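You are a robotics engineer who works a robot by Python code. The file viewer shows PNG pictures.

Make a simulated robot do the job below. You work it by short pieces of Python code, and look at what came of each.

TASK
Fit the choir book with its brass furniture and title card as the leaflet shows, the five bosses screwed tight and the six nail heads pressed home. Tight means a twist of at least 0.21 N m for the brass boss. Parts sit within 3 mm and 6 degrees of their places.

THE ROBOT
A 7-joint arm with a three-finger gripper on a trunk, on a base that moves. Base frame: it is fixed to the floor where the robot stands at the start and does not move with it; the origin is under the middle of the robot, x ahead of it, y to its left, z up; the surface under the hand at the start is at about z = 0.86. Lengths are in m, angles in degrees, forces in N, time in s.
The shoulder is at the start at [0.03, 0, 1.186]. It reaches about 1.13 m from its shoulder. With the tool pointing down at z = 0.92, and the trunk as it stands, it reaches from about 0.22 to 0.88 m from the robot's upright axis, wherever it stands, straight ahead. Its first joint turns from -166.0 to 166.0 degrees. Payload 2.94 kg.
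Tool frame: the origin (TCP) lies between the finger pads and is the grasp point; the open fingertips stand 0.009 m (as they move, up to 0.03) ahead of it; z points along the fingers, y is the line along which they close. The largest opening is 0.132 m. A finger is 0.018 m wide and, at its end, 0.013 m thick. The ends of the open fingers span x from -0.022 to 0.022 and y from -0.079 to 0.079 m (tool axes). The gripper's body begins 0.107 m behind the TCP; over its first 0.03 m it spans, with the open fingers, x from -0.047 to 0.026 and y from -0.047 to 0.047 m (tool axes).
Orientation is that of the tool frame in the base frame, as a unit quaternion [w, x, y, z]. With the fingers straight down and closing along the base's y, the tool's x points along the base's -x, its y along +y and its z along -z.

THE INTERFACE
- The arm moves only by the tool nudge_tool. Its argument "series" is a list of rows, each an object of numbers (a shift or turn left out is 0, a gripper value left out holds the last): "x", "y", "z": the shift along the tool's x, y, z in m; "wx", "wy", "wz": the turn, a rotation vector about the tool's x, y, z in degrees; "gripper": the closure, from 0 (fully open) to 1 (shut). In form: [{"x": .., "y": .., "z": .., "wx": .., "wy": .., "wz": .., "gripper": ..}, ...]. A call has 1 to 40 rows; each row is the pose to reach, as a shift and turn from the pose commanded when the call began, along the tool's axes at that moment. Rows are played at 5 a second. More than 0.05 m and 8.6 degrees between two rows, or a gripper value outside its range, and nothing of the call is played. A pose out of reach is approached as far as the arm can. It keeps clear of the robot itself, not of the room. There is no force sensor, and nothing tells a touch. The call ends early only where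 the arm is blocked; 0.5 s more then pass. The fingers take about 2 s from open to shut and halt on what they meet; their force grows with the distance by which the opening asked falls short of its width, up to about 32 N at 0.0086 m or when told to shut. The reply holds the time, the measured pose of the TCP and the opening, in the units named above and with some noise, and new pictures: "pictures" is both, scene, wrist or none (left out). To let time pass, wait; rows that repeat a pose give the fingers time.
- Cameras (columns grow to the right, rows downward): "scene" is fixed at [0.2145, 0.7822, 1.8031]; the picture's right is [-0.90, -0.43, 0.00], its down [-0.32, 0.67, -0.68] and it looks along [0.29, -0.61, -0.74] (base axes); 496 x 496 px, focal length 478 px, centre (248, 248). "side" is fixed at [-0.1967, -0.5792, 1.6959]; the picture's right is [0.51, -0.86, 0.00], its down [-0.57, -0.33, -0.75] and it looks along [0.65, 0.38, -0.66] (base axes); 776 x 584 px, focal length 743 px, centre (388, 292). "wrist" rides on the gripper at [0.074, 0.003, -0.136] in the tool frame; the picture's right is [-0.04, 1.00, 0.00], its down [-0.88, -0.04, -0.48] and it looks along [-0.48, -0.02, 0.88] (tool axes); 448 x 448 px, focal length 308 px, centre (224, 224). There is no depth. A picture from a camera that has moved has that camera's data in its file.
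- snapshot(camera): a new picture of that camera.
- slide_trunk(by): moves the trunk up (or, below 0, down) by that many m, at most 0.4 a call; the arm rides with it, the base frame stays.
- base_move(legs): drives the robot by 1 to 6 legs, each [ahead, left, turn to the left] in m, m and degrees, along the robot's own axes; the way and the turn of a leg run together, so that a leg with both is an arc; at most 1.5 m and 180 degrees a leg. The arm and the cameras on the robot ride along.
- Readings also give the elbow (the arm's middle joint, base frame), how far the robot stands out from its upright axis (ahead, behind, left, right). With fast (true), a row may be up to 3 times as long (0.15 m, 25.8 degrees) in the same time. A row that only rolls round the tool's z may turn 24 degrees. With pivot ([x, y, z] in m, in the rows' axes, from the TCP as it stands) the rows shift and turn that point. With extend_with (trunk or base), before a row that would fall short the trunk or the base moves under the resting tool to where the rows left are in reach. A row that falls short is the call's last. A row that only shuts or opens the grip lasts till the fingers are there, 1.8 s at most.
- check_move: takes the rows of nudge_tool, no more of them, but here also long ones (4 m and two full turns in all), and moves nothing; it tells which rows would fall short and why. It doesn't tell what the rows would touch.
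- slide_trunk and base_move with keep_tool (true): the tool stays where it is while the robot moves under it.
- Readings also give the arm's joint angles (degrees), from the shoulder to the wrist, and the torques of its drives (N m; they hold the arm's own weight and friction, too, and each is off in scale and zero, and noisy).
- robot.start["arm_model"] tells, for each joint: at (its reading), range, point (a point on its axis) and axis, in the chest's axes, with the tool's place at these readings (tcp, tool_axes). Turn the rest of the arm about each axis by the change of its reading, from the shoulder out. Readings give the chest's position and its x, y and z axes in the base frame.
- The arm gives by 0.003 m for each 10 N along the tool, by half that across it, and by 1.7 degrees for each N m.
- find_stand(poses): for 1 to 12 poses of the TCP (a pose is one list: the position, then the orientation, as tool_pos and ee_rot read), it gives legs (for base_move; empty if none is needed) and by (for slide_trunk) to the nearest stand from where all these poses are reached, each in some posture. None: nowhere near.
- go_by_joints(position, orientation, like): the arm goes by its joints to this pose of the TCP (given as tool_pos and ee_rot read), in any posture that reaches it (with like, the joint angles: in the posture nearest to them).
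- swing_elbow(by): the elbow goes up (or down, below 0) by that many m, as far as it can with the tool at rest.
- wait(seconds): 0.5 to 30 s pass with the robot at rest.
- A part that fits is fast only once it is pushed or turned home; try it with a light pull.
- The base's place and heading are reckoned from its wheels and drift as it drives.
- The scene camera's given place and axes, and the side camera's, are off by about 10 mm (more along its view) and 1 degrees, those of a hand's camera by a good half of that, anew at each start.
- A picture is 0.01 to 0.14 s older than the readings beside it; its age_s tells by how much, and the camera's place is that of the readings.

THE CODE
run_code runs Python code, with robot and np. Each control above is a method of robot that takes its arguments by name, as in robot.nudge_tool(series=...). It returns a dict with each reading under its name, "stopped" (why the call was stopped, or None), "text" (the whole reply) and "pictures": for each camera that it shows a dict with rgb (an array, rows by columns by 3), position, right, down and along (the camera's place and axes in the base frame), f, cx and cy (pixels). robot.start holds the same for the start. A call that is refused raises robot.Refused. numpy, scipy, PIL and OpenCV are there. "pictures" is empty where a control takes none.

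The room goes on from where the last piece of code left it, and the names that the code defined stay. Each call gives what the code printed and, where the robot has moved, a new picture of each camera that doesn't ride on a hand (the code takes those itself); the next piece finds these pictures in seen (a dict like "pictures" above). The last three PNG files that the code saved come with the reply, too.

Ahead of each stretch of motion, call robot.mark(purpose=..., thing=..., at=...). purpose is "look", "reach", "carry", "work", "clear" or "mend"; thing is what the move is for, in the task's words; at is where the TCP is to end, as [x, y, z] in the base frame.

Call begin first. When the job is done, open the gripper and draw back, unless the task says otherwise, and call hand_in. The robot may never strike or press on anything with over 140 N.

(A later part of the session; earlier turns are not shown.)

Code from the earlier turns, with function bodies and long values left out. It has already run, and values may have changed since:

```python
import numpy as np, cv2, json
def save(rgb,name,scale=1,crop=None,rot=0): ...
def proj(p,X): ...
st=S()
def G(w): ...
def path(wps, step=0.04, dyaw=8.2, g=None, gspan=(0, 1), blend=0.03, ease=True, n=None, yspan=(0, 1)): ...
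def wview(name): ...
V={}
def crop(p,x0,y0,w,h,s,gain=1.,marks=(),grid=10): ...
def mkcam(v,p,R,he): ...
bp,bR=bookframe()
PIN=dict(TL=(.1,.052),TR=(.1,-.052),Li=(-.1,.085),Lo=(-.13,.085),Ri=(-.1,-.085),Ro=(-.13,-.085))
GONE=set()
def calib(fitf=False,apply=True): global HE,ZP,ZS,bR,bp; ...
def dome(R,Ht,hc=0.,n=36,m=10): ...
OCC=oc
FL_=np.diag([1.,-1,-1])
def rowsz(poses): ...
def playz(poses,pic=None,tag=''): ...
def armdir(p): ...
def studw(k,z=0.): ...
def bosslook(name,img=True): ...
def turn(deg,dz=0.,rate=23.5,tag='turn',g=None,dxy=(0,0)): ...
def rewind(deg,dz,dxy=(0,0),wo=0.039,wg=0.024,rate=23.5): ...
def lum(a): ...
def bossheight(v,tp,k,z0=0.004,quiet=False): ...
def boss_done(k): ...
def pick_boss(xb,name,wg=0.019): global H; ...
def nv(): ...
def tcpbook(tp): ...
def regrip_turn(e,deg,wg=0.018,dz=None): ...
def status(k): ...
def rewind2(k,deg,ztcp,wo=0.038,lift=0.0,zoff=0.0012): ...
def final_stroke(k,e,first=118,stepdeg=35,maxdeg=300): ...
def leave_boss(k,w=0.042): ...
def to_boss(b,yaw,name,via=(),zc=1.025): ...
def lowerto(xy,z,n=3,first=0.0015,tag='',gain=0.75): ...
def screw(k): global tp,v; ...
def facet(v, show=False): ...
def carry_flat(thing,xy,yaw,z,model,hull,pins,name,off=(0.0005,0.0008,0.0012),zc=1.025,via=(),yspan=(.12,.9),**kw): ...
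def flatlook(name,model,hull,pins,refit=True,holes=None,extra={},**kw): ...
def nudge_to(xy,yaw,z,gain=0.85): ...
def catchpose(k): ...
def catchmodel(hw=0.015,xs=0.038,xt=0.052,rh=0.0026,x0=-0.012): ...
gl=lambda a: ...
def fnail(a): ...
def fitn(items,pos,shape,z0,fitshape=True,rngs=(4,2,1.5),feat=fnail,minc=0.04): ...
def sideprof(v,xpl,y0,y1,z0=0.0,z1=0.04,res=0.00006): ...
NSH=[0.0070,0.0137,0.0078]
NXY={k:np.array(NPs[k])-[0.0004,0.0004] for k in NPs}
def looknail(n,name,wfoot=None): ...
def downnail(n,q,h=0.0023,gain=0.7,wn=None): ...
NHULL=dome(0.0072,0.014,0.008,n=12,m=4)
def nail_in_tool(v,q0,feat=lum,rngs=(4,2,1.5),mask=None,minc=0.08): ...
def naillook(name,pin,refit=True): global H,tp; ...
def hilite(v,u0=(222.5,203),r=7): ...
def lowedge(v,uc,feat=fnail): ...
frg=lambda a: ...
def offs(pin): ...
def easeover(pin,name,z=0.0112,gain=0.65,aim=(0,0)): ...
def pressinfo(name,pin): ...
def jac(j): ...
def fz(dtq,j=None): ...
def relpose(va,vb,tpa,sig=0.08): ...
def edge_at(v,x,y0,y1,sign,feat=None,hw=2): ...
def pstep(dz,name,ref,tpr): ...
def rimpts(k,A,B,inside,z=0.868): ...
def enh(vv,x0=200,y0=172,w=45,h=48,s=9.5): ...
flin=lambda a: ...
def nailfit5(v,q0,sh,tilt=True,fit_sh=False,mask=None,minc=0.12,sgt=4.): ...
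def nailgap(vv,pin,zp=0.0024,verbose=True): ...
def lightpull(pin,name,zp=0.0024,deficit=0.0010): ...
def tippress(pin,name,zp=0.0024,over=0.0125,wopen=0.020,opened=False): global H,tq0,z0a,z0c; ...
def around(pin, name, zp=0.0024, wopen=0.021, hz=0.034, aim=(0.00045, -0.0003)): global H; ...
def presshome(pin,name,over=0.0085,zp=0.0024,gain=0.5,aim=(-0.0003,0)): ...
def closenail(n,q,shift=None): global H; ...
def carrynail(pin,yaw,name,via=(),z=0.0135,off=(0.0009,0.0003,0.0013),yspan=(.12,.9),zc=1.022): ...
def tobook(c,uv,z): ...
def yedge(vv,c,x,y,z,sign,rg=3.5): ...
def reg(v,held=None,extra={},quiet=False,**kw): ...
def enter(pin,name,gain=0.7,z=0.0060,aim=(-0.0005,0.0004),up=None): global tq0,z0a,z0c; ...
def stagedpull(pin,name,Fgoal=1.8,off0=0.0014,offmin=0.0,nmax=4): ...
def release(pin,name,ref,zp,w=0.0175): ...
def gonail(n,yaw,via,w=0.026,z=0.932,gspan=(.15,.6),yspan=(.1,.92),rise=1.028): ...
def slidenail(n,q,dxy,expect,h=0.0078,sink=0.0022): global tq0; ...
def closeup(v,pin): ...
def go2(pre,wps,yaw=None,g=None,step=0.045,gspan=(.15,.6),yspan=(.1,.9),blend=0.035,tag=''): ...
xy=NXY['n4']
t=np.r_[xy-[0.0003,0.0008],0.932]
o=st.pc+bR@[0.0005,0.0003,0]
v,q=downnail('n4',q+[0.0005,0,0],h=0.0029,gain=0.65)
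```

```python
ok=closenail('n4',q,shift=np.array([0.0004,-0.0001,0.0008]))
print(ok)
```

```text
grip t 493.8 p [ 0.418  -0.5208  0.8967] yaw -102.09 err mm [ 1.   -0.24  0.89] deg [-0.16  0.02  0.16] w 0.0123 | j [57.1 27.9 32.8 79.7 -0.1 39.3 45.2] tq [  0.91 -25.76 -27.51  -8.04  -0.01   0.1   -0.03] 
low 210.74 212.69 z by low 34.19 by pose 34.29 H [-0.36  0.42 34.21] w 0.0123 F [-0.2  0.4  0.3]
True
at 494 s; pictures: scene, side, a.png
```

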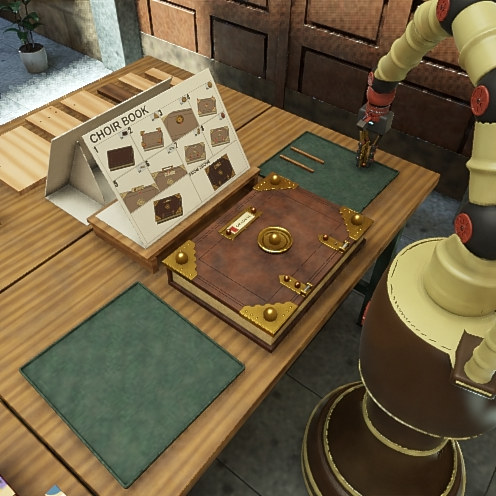

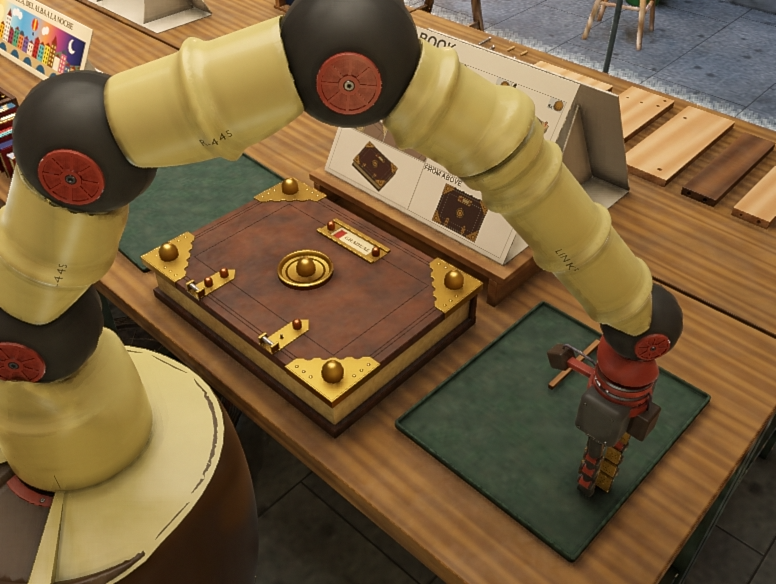

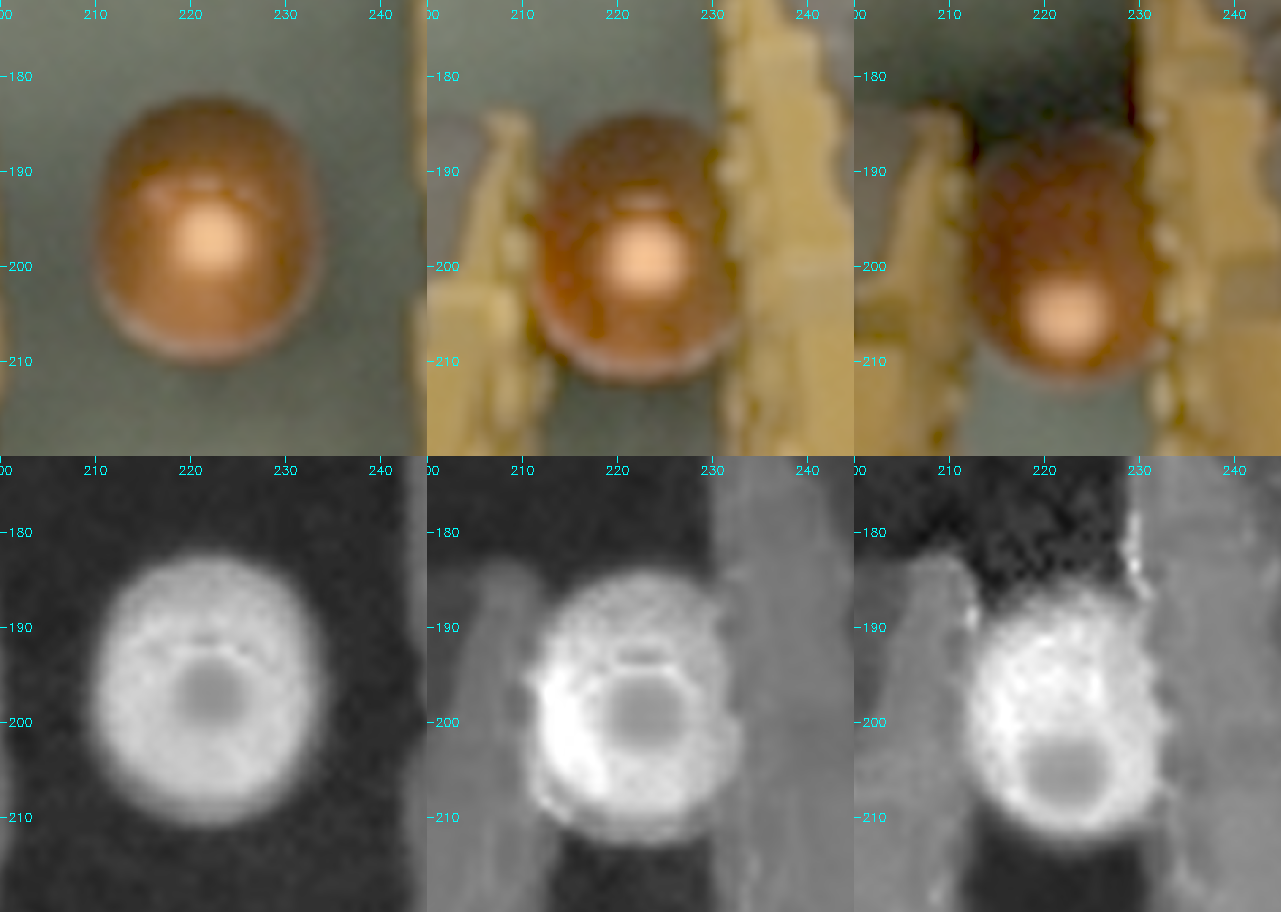

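```python
H=(np.array([-0.00010,0.00042,0.03460]),FL_)
v,pb=carrynail('Ro',-102.25,'n4c',via=[np.r_[0.40,-0.30,1.024]],z=0.0165,off=(0.0003,0.0017,0.0015))
closeup(v,'Ro')
```

```text
t 498.0 p [ 0.37   -0.0668  0.9934] yaw -102.09 err mm [-2.24  0.41  0.52] deg [-0.16  0.02  0.16] w 0.0123 | j [ 12.9 -18.7  40.  127.7  -0.3  30.9  89.6] tq [  0.47  -7.82 -18.58  -7.24  -0.07  -0.03  -0.05] 
 reg n4c n 153 med 0.11 {} -prior [ 0.68  0.05 -0.07] [-0.   -0.01 -0.04] sd [0.11 0.34 0.32] -cmd [-0.55  0.69  0.74]
nail base - pin (book) mm [-0.63 -1.27 15.74]
low 209.08581985633037
tcp-cmd book [-0.69  0.55  0.74]
at 498 s; pictures: scene, side, b.png, a.png
```

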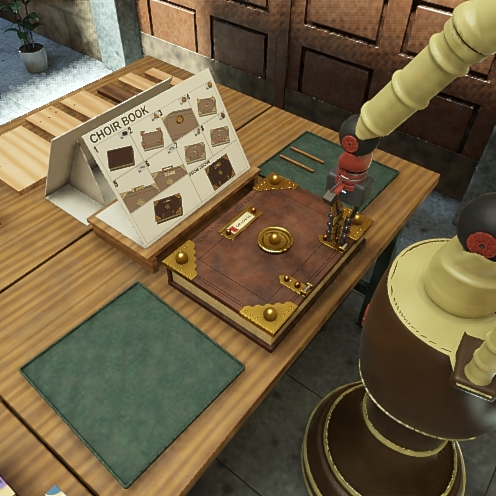

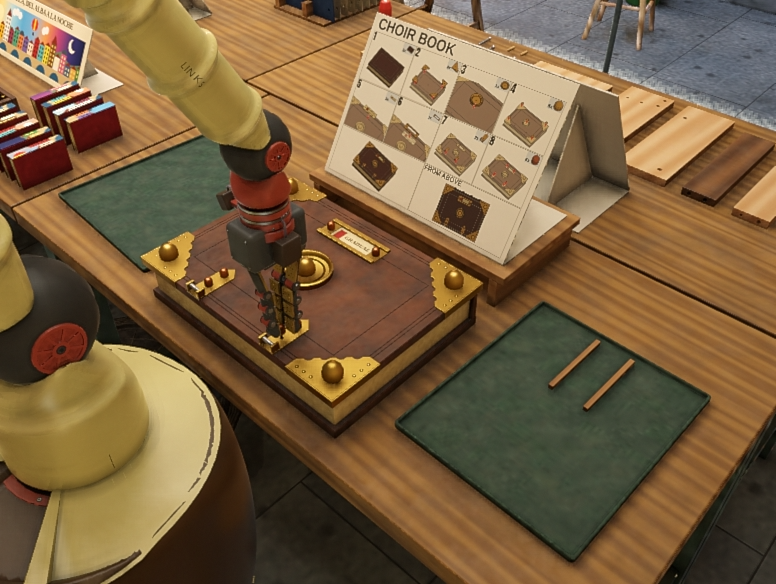

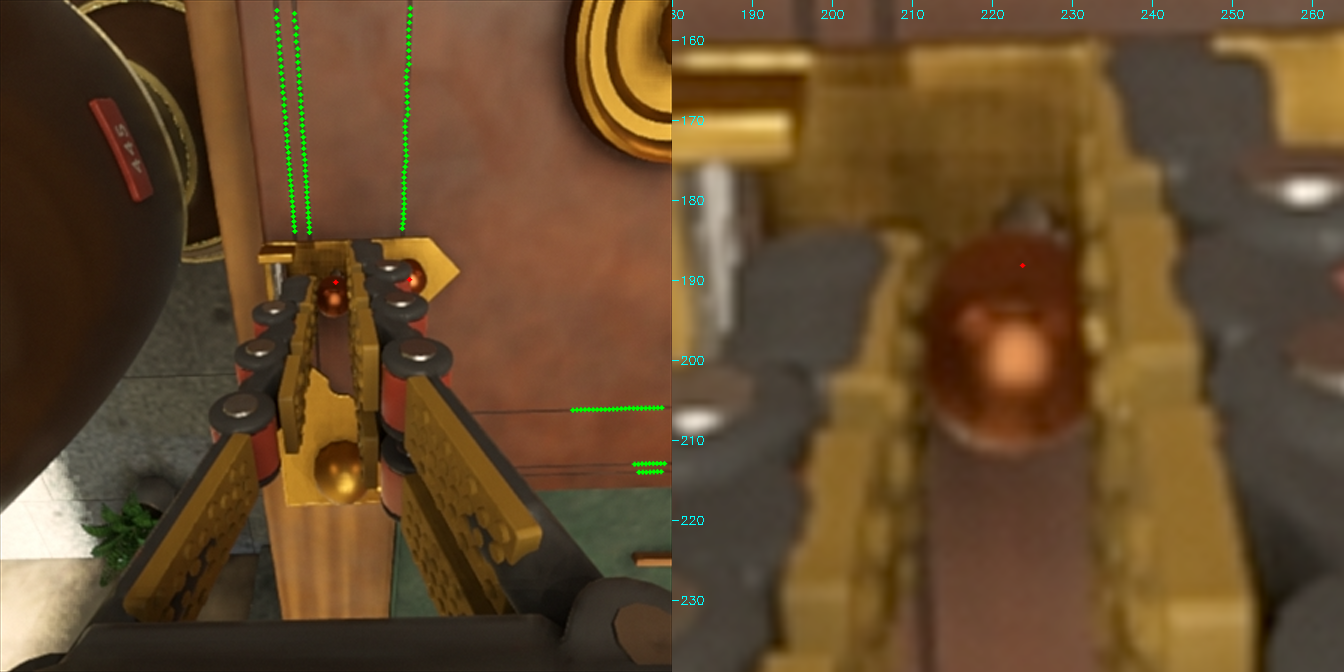

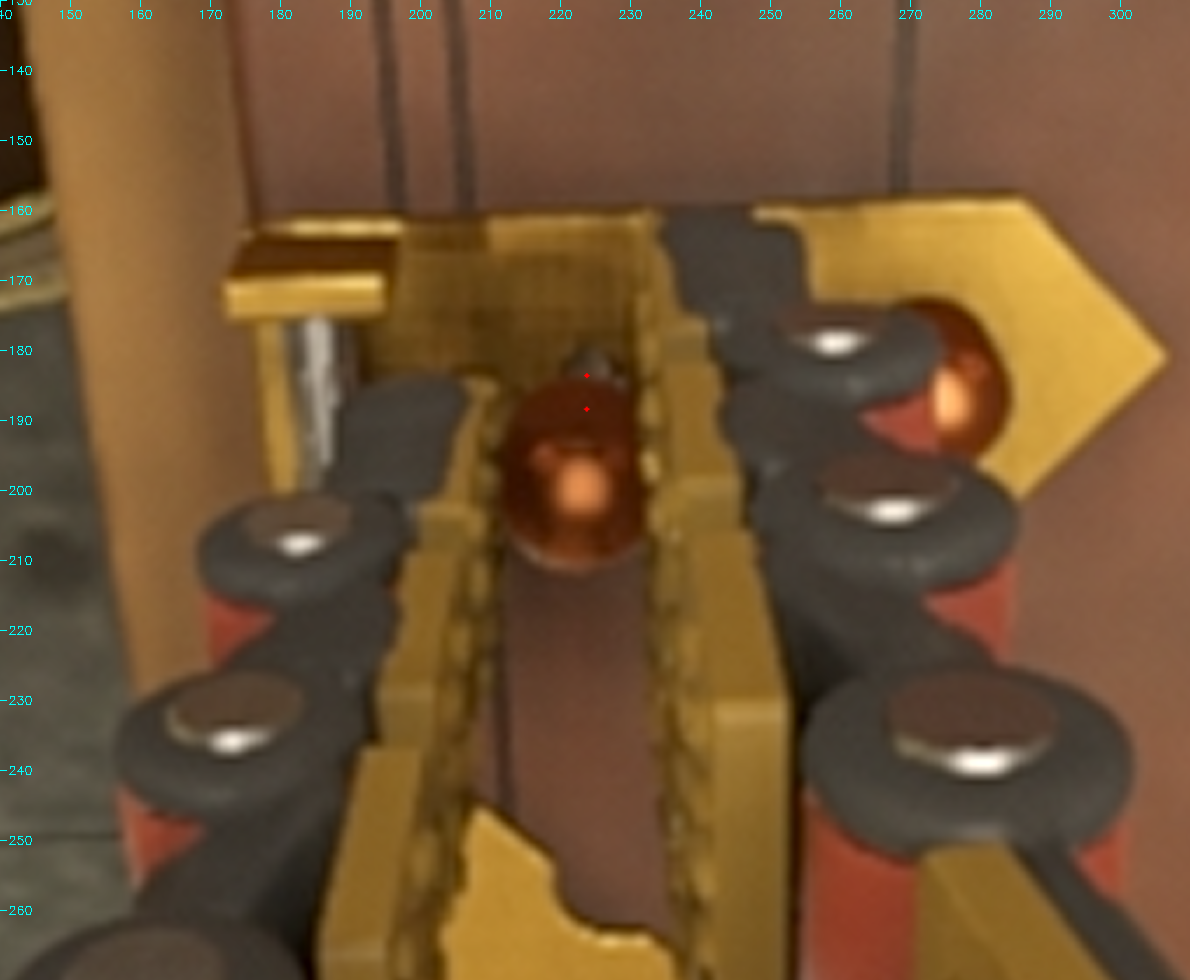

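```python
tq0=st.tq.copy()
v,pb=easeover('Ro','n4d',z=0.0120,gain=0.7,aim=np.array([0.0001,0.0001]));closeup(v,'Ro');print(np.round(fz(st.tq-tq0),1))
```

```text
d [ 0.7   0.83 -3.74]
 t 499.4 p [ 0.37   -0.0655  0.9908] yaw -102.09 err mm [-2.93  0.88  1.66] deg [-0.23  0.11  0.16] w 0.0123 | j [ 12.6 -18.6  40.3 127.7  -0.4  30.4  90. ] tq [  1.65  -7.63 -18.87  -7.06   0.05   0.12  -0.09] 
 reg n4d n 150 med 0.11 {} -prior [ 0.16  0.16 -0.02] [-0.   -0.01  0.  ] sd [0.11 0.35 0.31] -cmd [-1.16  1.39  1.77]
nail base - pin (book) mm [-0.86  0.18 13.03]
tcp-cmd book [-1.43  1.11  1.77]
[-0.4  0.6  0.8]
at 499 s; pictures: scene, side, b.png, a.png
```

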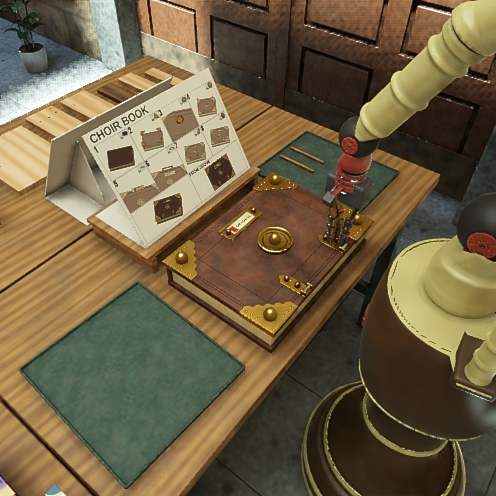

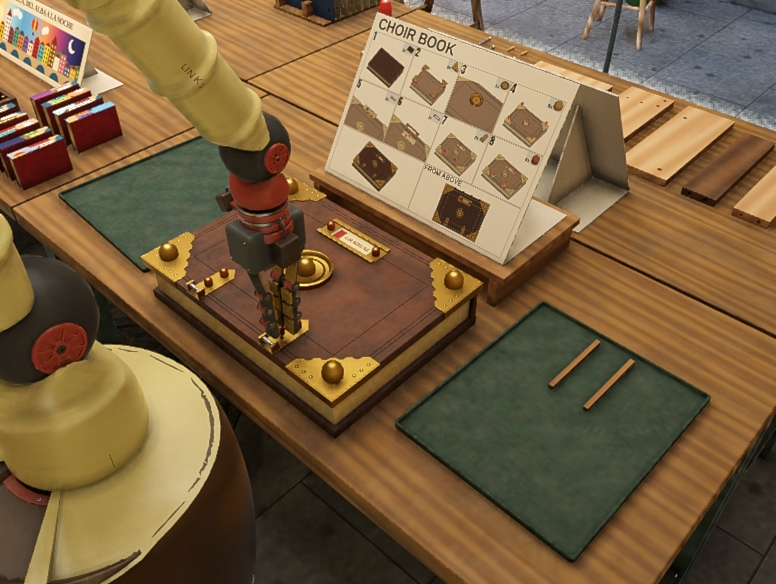

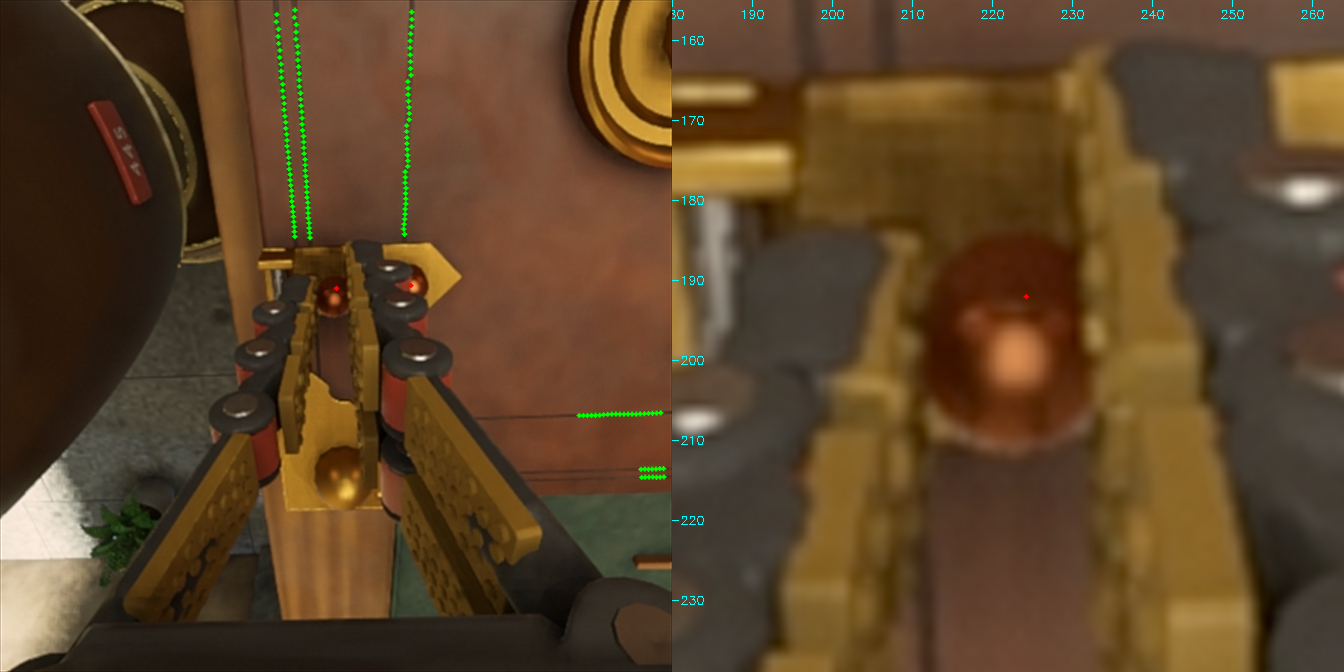

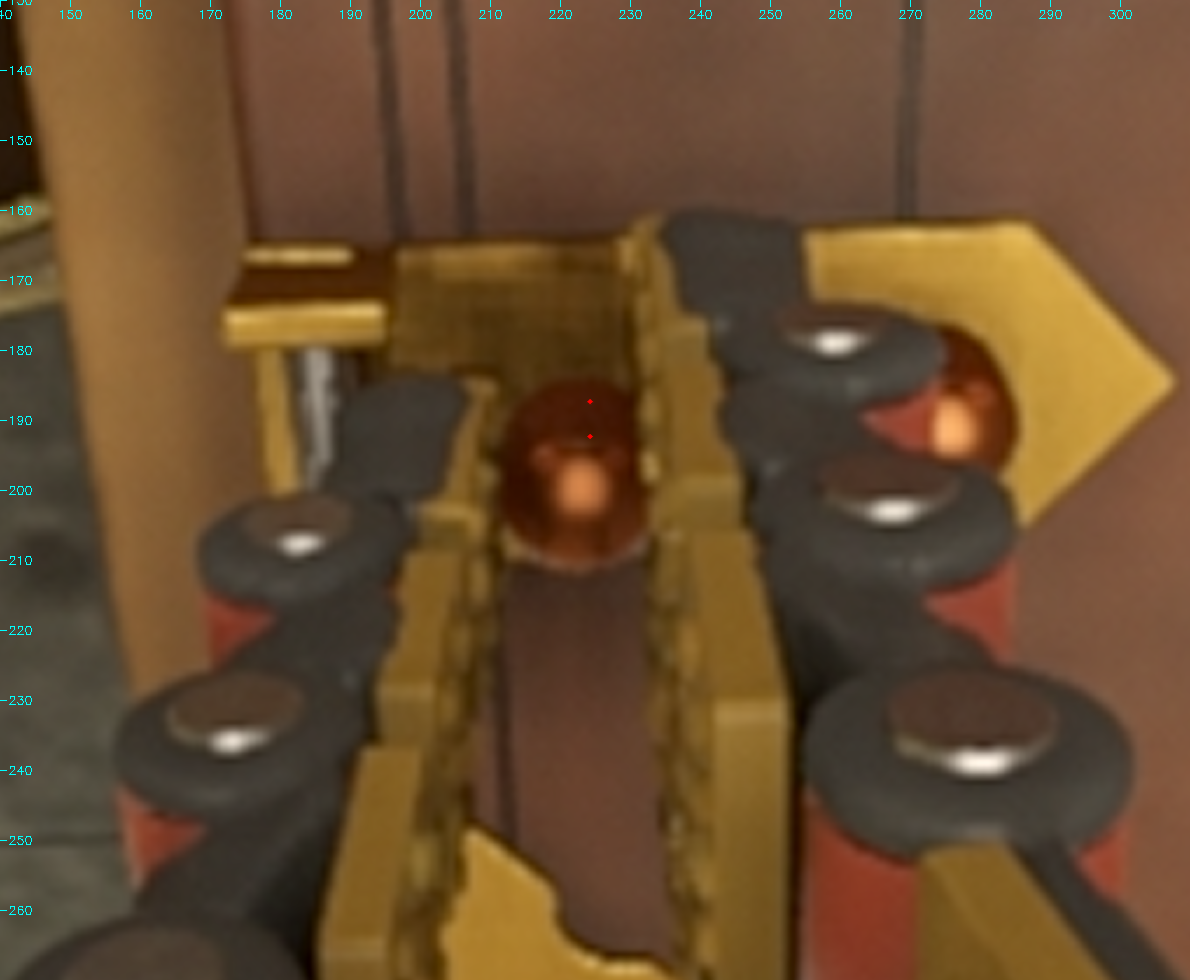

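```python
pb,F=enter('Ro','n4e',gain=0.75,z=0.0064,aim=(0.0001,0.0003));closeup(V['n4e'],'Ro')
```

```text
t 500.6 p [ 0.3725 -0.0668  0.9841] yaw -102.09 err mm [-1.15 -0.35  1.59] deg [-0.16  0.02  0.16] w 0.0123 | j [ 12.8 -17.8  40.9 127.3  -0.3  29.5  89.6] tq [  1.55  -8.39 -19.04  -7.11  -0.11  -0.09   0.02] 
 reg n4e n 145 med 0.19 {} -prior [ 0.14  0.54 -0.16] [ 0.02  0.01 -0.02] sd [0.11 0.35 0.31] -cmd [-0.92  0.28  1.98]
nail base - pin (book) mm [ 0.33 -0.73  6.61]
F [ 0.1 -1.   0.2] hl [223.0326 199.5052]
tcp-cmd book [-0.96  0.08  1.98]
at 501 s; pictures: scene, side, b.png, a.png
```

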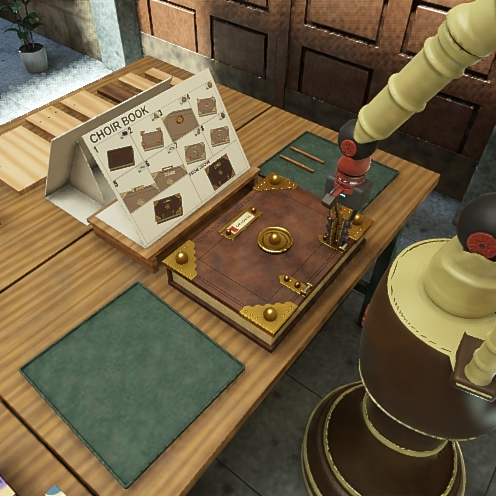

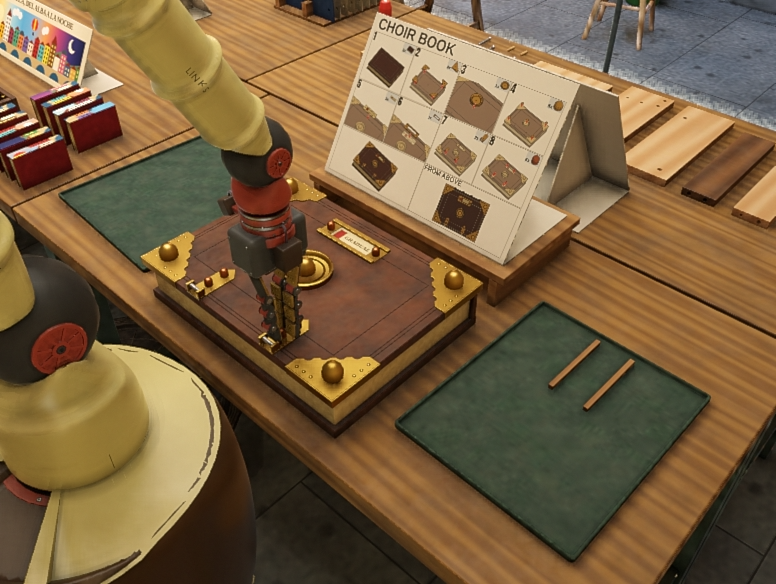

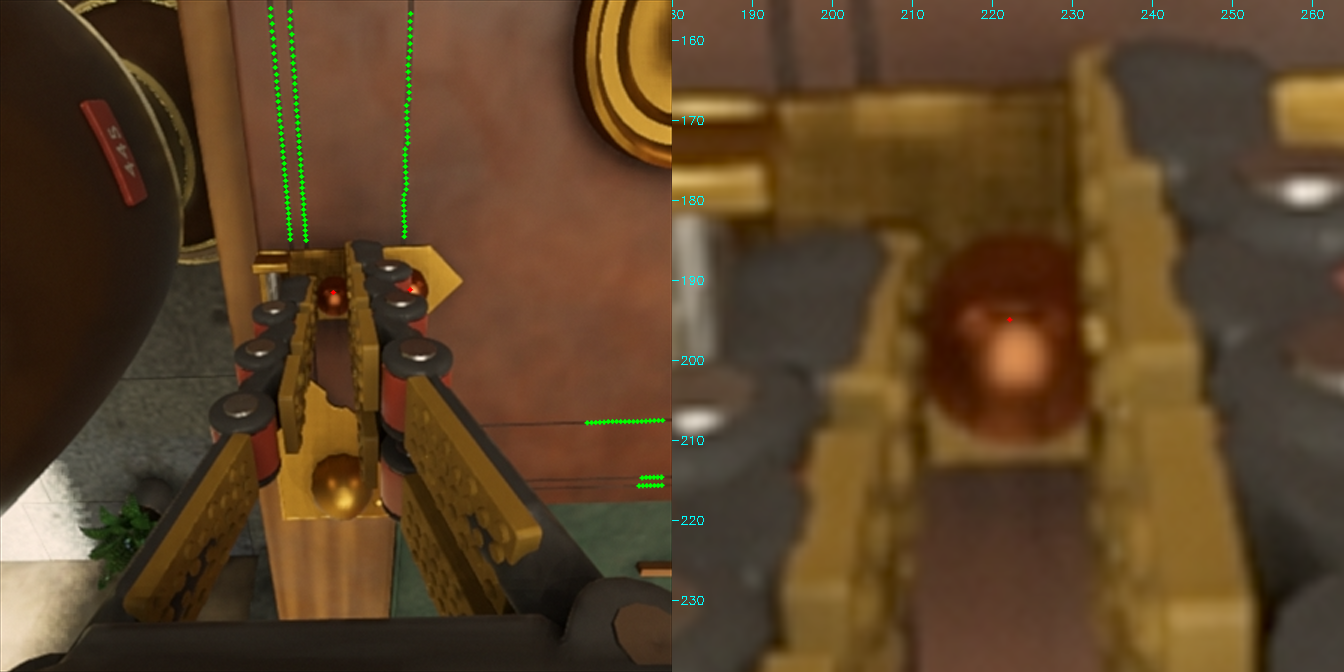

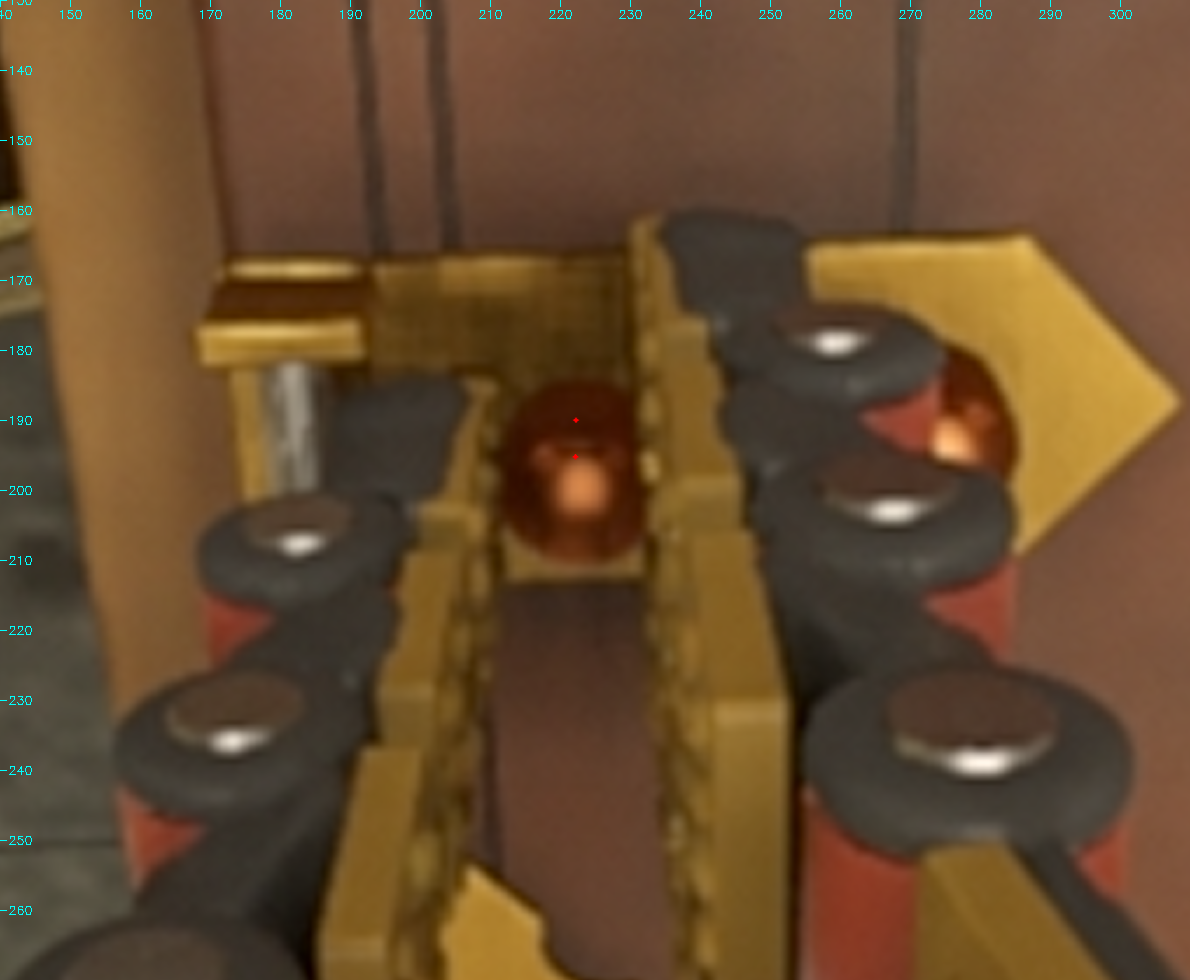

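```python
pb,F=presshome('Ro','n4f',over=0.0068,zp=0.0024,aim=(0.0002,0.0001),gain=0.55);closeup(V['n4f'],'Ro')
```

```text
t 501.7 p [ 0.3725 -0.0657  0.9801] yaw -102.18 err mm [-1.18  0.29  8.6 ] deg [-0.23  0.11  0.07] w 0.0123 | j [ 12.5 -17.2  41.4 127.   -0.5  28.8  90.2] tq [  0.29  -4.23 -12.25  -5.6    0.11  -1.64  -0.15] 
 reg n4f n 146 med 0.20 {} -prior [-0.37  0.74 -0.06] [0.02 0.02 0.  ] sd [0.11 0.36 0.3 ] -cmd [-1.13  0.47  8.94]
nail base - pin (book) mm [ 0.01 -0.16  2.56]
lag mm 6.96 -> 23.2 N hl [223.0857 199.6959] low 210.64589809348107 dtq [-1.31  3.78  6.7   1.49  0.14 -1.65 -0.12] w 0.0123
F [  5.7  -0.1 -22.2]
  n4f low 210.68 z if on axis 2.01 tcp-pin [-0.43  0.09 37.16]
tcp-cmd book [-1.22  0.22  8.94]
at 502 s; pictures: scene, side, b.png, a.png
```

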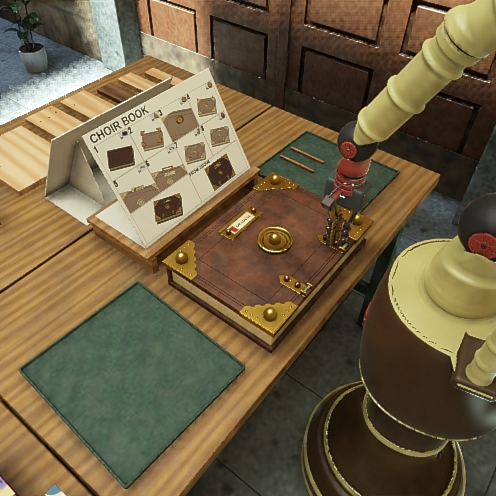

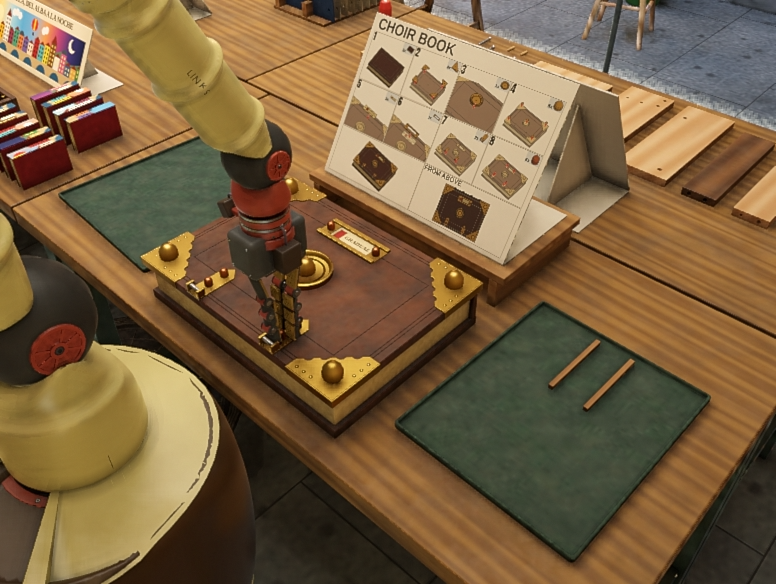

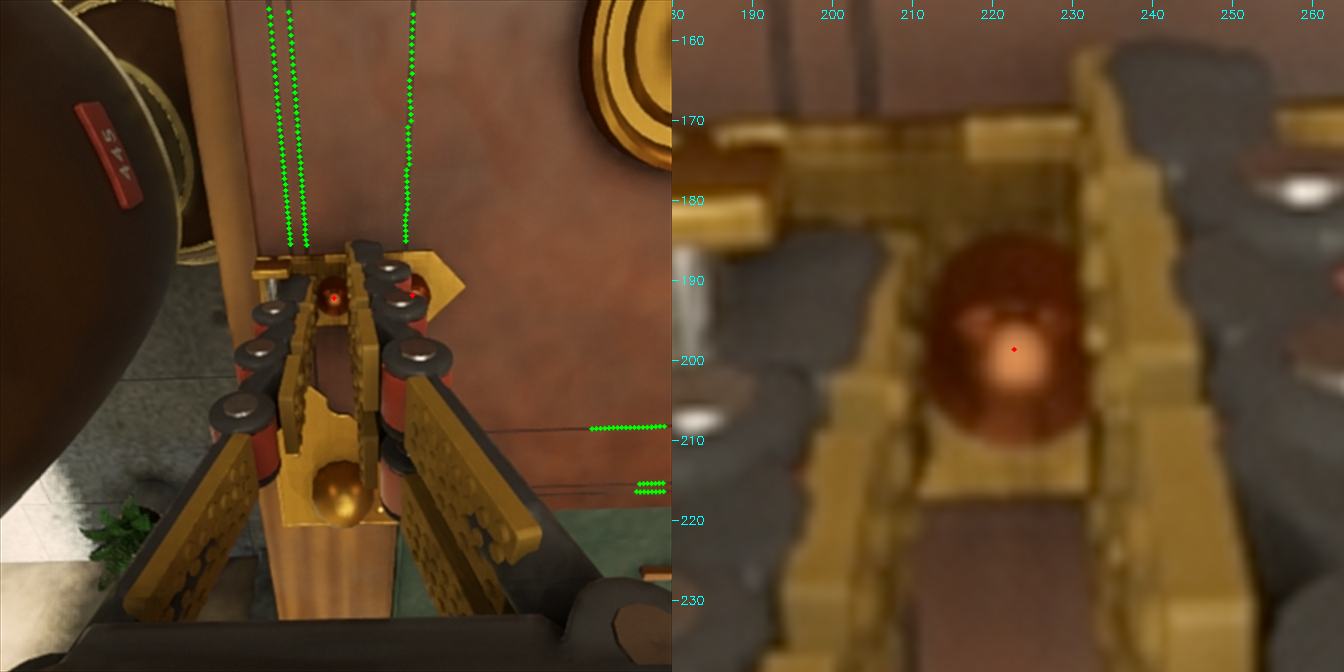

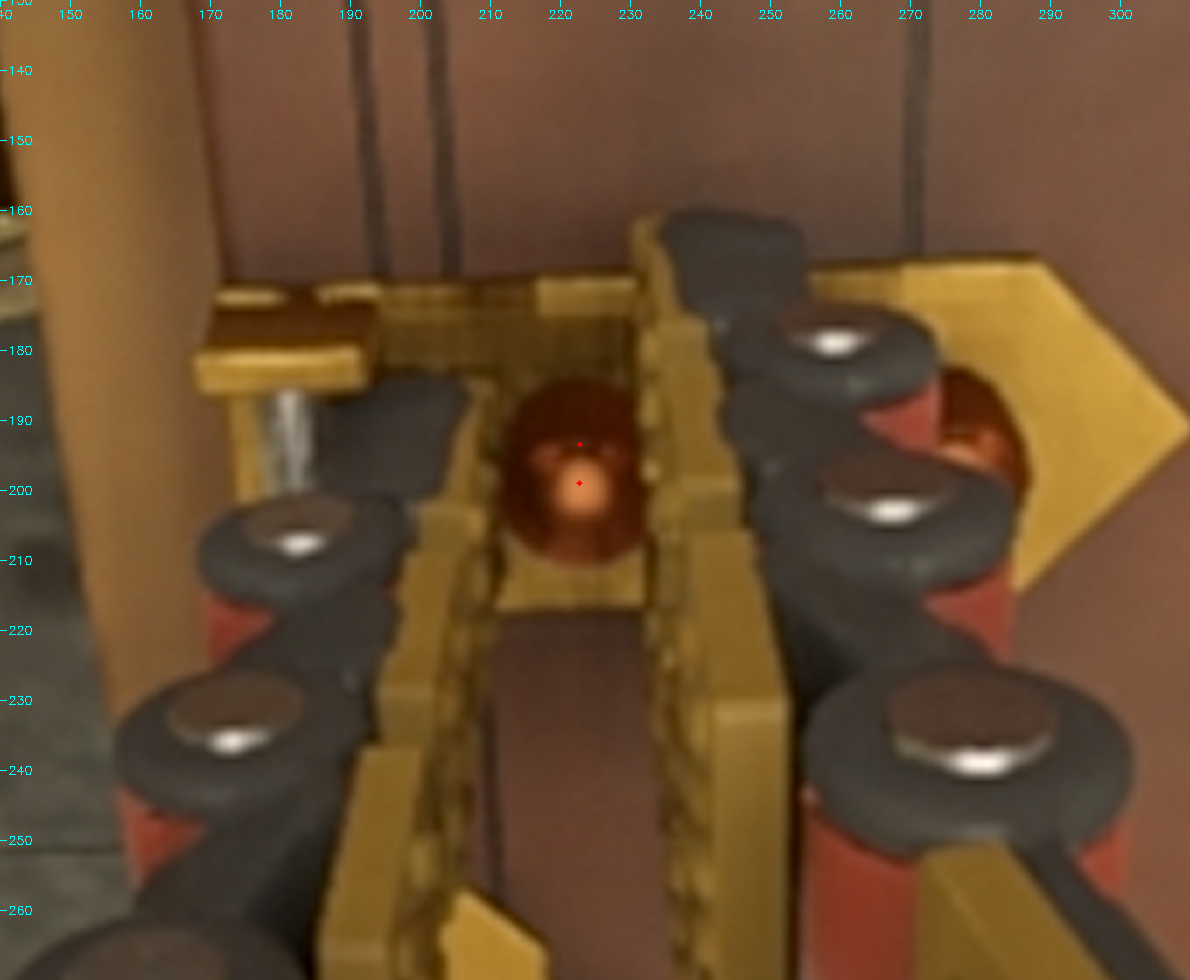

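```python
rise,F=stagedpull('Ro','n4g',off0=0.0014,offmin=0.0000)
print(rise,F)
```

```text
pull t 502.4 p [ 0.3726 -0.0657  0.9798] yaw -102.18 err mm [-1.08  0.29  0.76] deg [-0.23  0.11  0.07] w 0.0123 | j [ 12.5 -17.4  41.3 127.2  -0.4  28.9  90.1] tq [  1.25  -9.21 -20.42  -7.79   0.01  -1.     0.  ] 
 rel n4g_ n4g0 d book mm [ 0.03  0.33 -0.23] deg [-0.07  0.08  0.06] 47329
   rise -0.23 mm tcp-cmd 1.17 F [ 2.3 -0.1 -0.2]
pull t 502.7 p [ 0.3726 -0.0657  0.9798] yaw -102.09 err mm [-1.08  0.29  0.21] deg [-0.07  0.09  0.16] w 0.0123 | j [ 12.6 -17.4  41.3 127.3  -0.3  28.9  89.8] tq [  1.93  -9.65 -22.29  -8.37  -0.3   -0.26   0.12] 
 rel n4g_ n4g1 d book mm [ 0.02  0.32 -0.26] deg [-0.04  0.04  0.09] 47329
   rise -0.26 mm tcp-cmd 0.59 F [-0.1 -1.8  6.6]
-0.00025824745381164416 [-0.0817 -1.7974  6.5804]
at 503 s; pictures: scene, side
```

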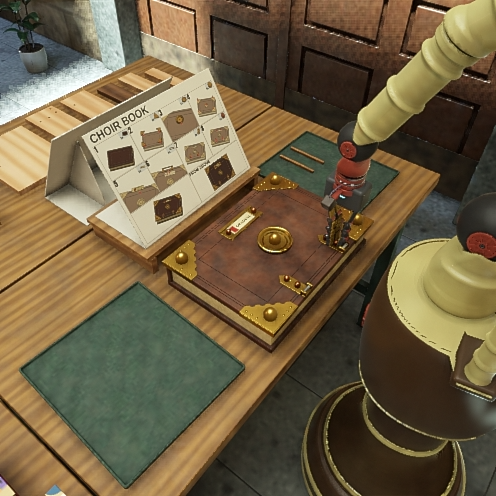

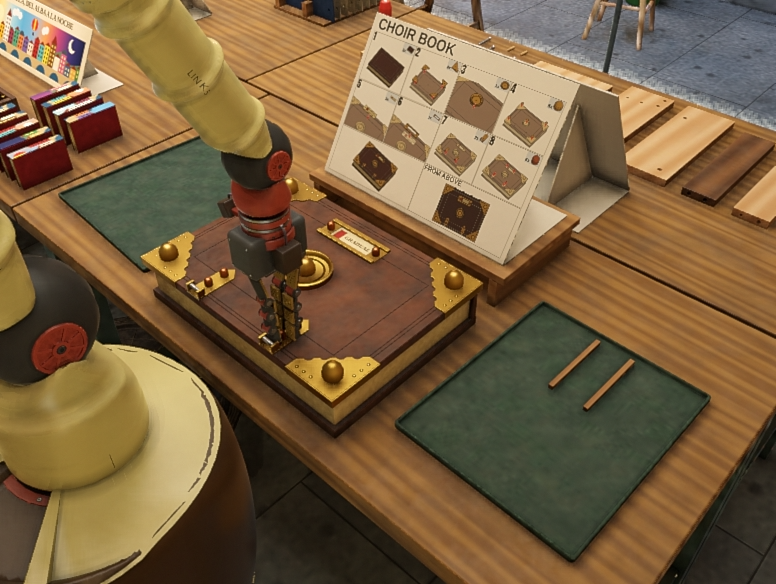

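```python
z=release('Ro','n4h','n4g_',0.0024,w=0.0158)
tp=reg(V['n4h'],NHULL@H[1].T+H[0]);print('tcp-cmd book',np.round(bR.T@(tp[0]-st.pc)*1000,2))
save(np.hstack([crop(V[k],160,155,100,75,7,1.3) for k in ('n4g1','n4h')]),'a.png')
```

```text
grip t 503.5 p [ 0.3723 -0.0664  0.9808] yaw -102.25 err mm [-1.38 -0.41  1.21] deg [-0.3  0.2 -0. ] w 0.016 | j [ 12.8 -17.4  41.1 127.1  -0.4  29.3  89.8] tq [  0.41  -8.17 -18.66  -6.82  -0.08  -0.04   0.03] 
 rel n4g_ n4h d book mm [ 0.69 -0.24  1.53] deg [ 0.05 -0.04 -0.  ] 47033
  n4h low 208.62 z if on axis 1.83 tcp-pin [ 0.35 -0.57 38.4 ]
F [-0.  -0.  -0.7]
 reg n4h n 142 med 0.20 {} -prior [0.35 0.28 0.39] [ 0.01 -0.01 -0.02] sd [0.11 0.35 0.31] -cmd [-0.51 -0.34  2.09]
tcp-cmd book [-0.43 -0.44  2.09]
at 504 s; pictures: scene, side, a.png
```

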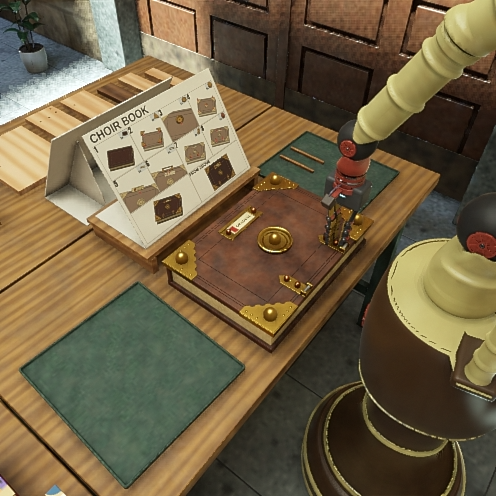

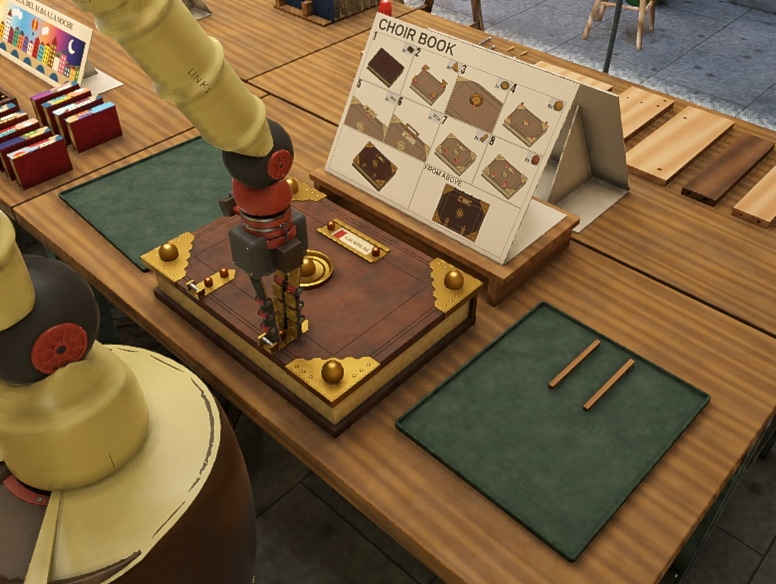

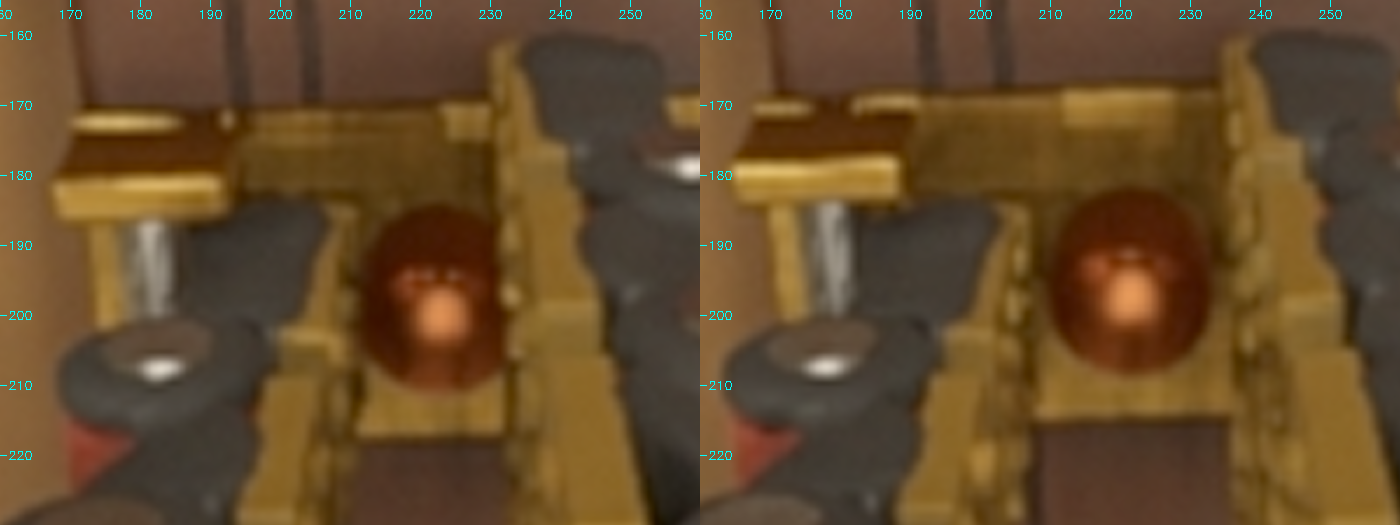

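```python
GONE.add('pRo'); OCC.append(NHULL+[*PIN['Ro'],0.002])
o=st.pc+bR@[0.0005,0.0005,0]
robot.mark(purpose='clear',thing='nail head',at=[0.42,0.05,1.18])
playz([(o+[0,0,0.003],st.yaw,None),(o+[0,0,0.012],st.yaw,None),(o+[0,0,0.030],st.yaw,None),(o+[0.004,0.002,0.052],st.yaw,G(0.035)),(o+[0.010,0.005,0.066],st.yaw,G(0.06))])
v=wview('e1');tp=reg(v,None);c=mkcam(v,*tp,HE)
mk=[]
D=dome(*NSH,n=72,m=30)
for pin in ('Ri','Ro'):
    U=proj(c,(D+[*PIN[pin],0.002])@bR.T+bp);hl=cv2.convexHull(U.astype(np.float32))[:,0]
    mk+=[(u[0],u[1],(0,255,0)) for u in hl[::3]]
u=proj(c,bp+bR@[-0.12,-0.085,0.005])
save(np.hstack([crop(v,int(u[0])-60,int(u[1])-40,120,80,6,1.2),crop(v,int(u[0])-60,int(u[1])-40,120,80,6,1.2,mk)]),'a.png')
save(crop(v,0,0,448,448,2,1,st.dbg,grid=0),'b.png')
```

```text
t 505.2 p [ 0.3841 -0.0602  1.0464] yaw -102.18 err mm [-0.18  0.4   0.81] deg [0.02 0.16 0.07] w 0.0605 | j [ 11.2 -21.2  34.5 126.7   0.   39.9  91. ] tq [  1.4   -7.25 -18.76  -8.26   0.07  -0.06  -0.12] 
 reg e1 n 203 med 0.10 {} -prior [-0.34  0.21  0.04] [ 0.03  0.05 -0.02] sd [0.17 0.37 0.38] -cmd [0.47 1.14 1.15]
at 505 s; pictures: scene, side, a.png, b.png
```

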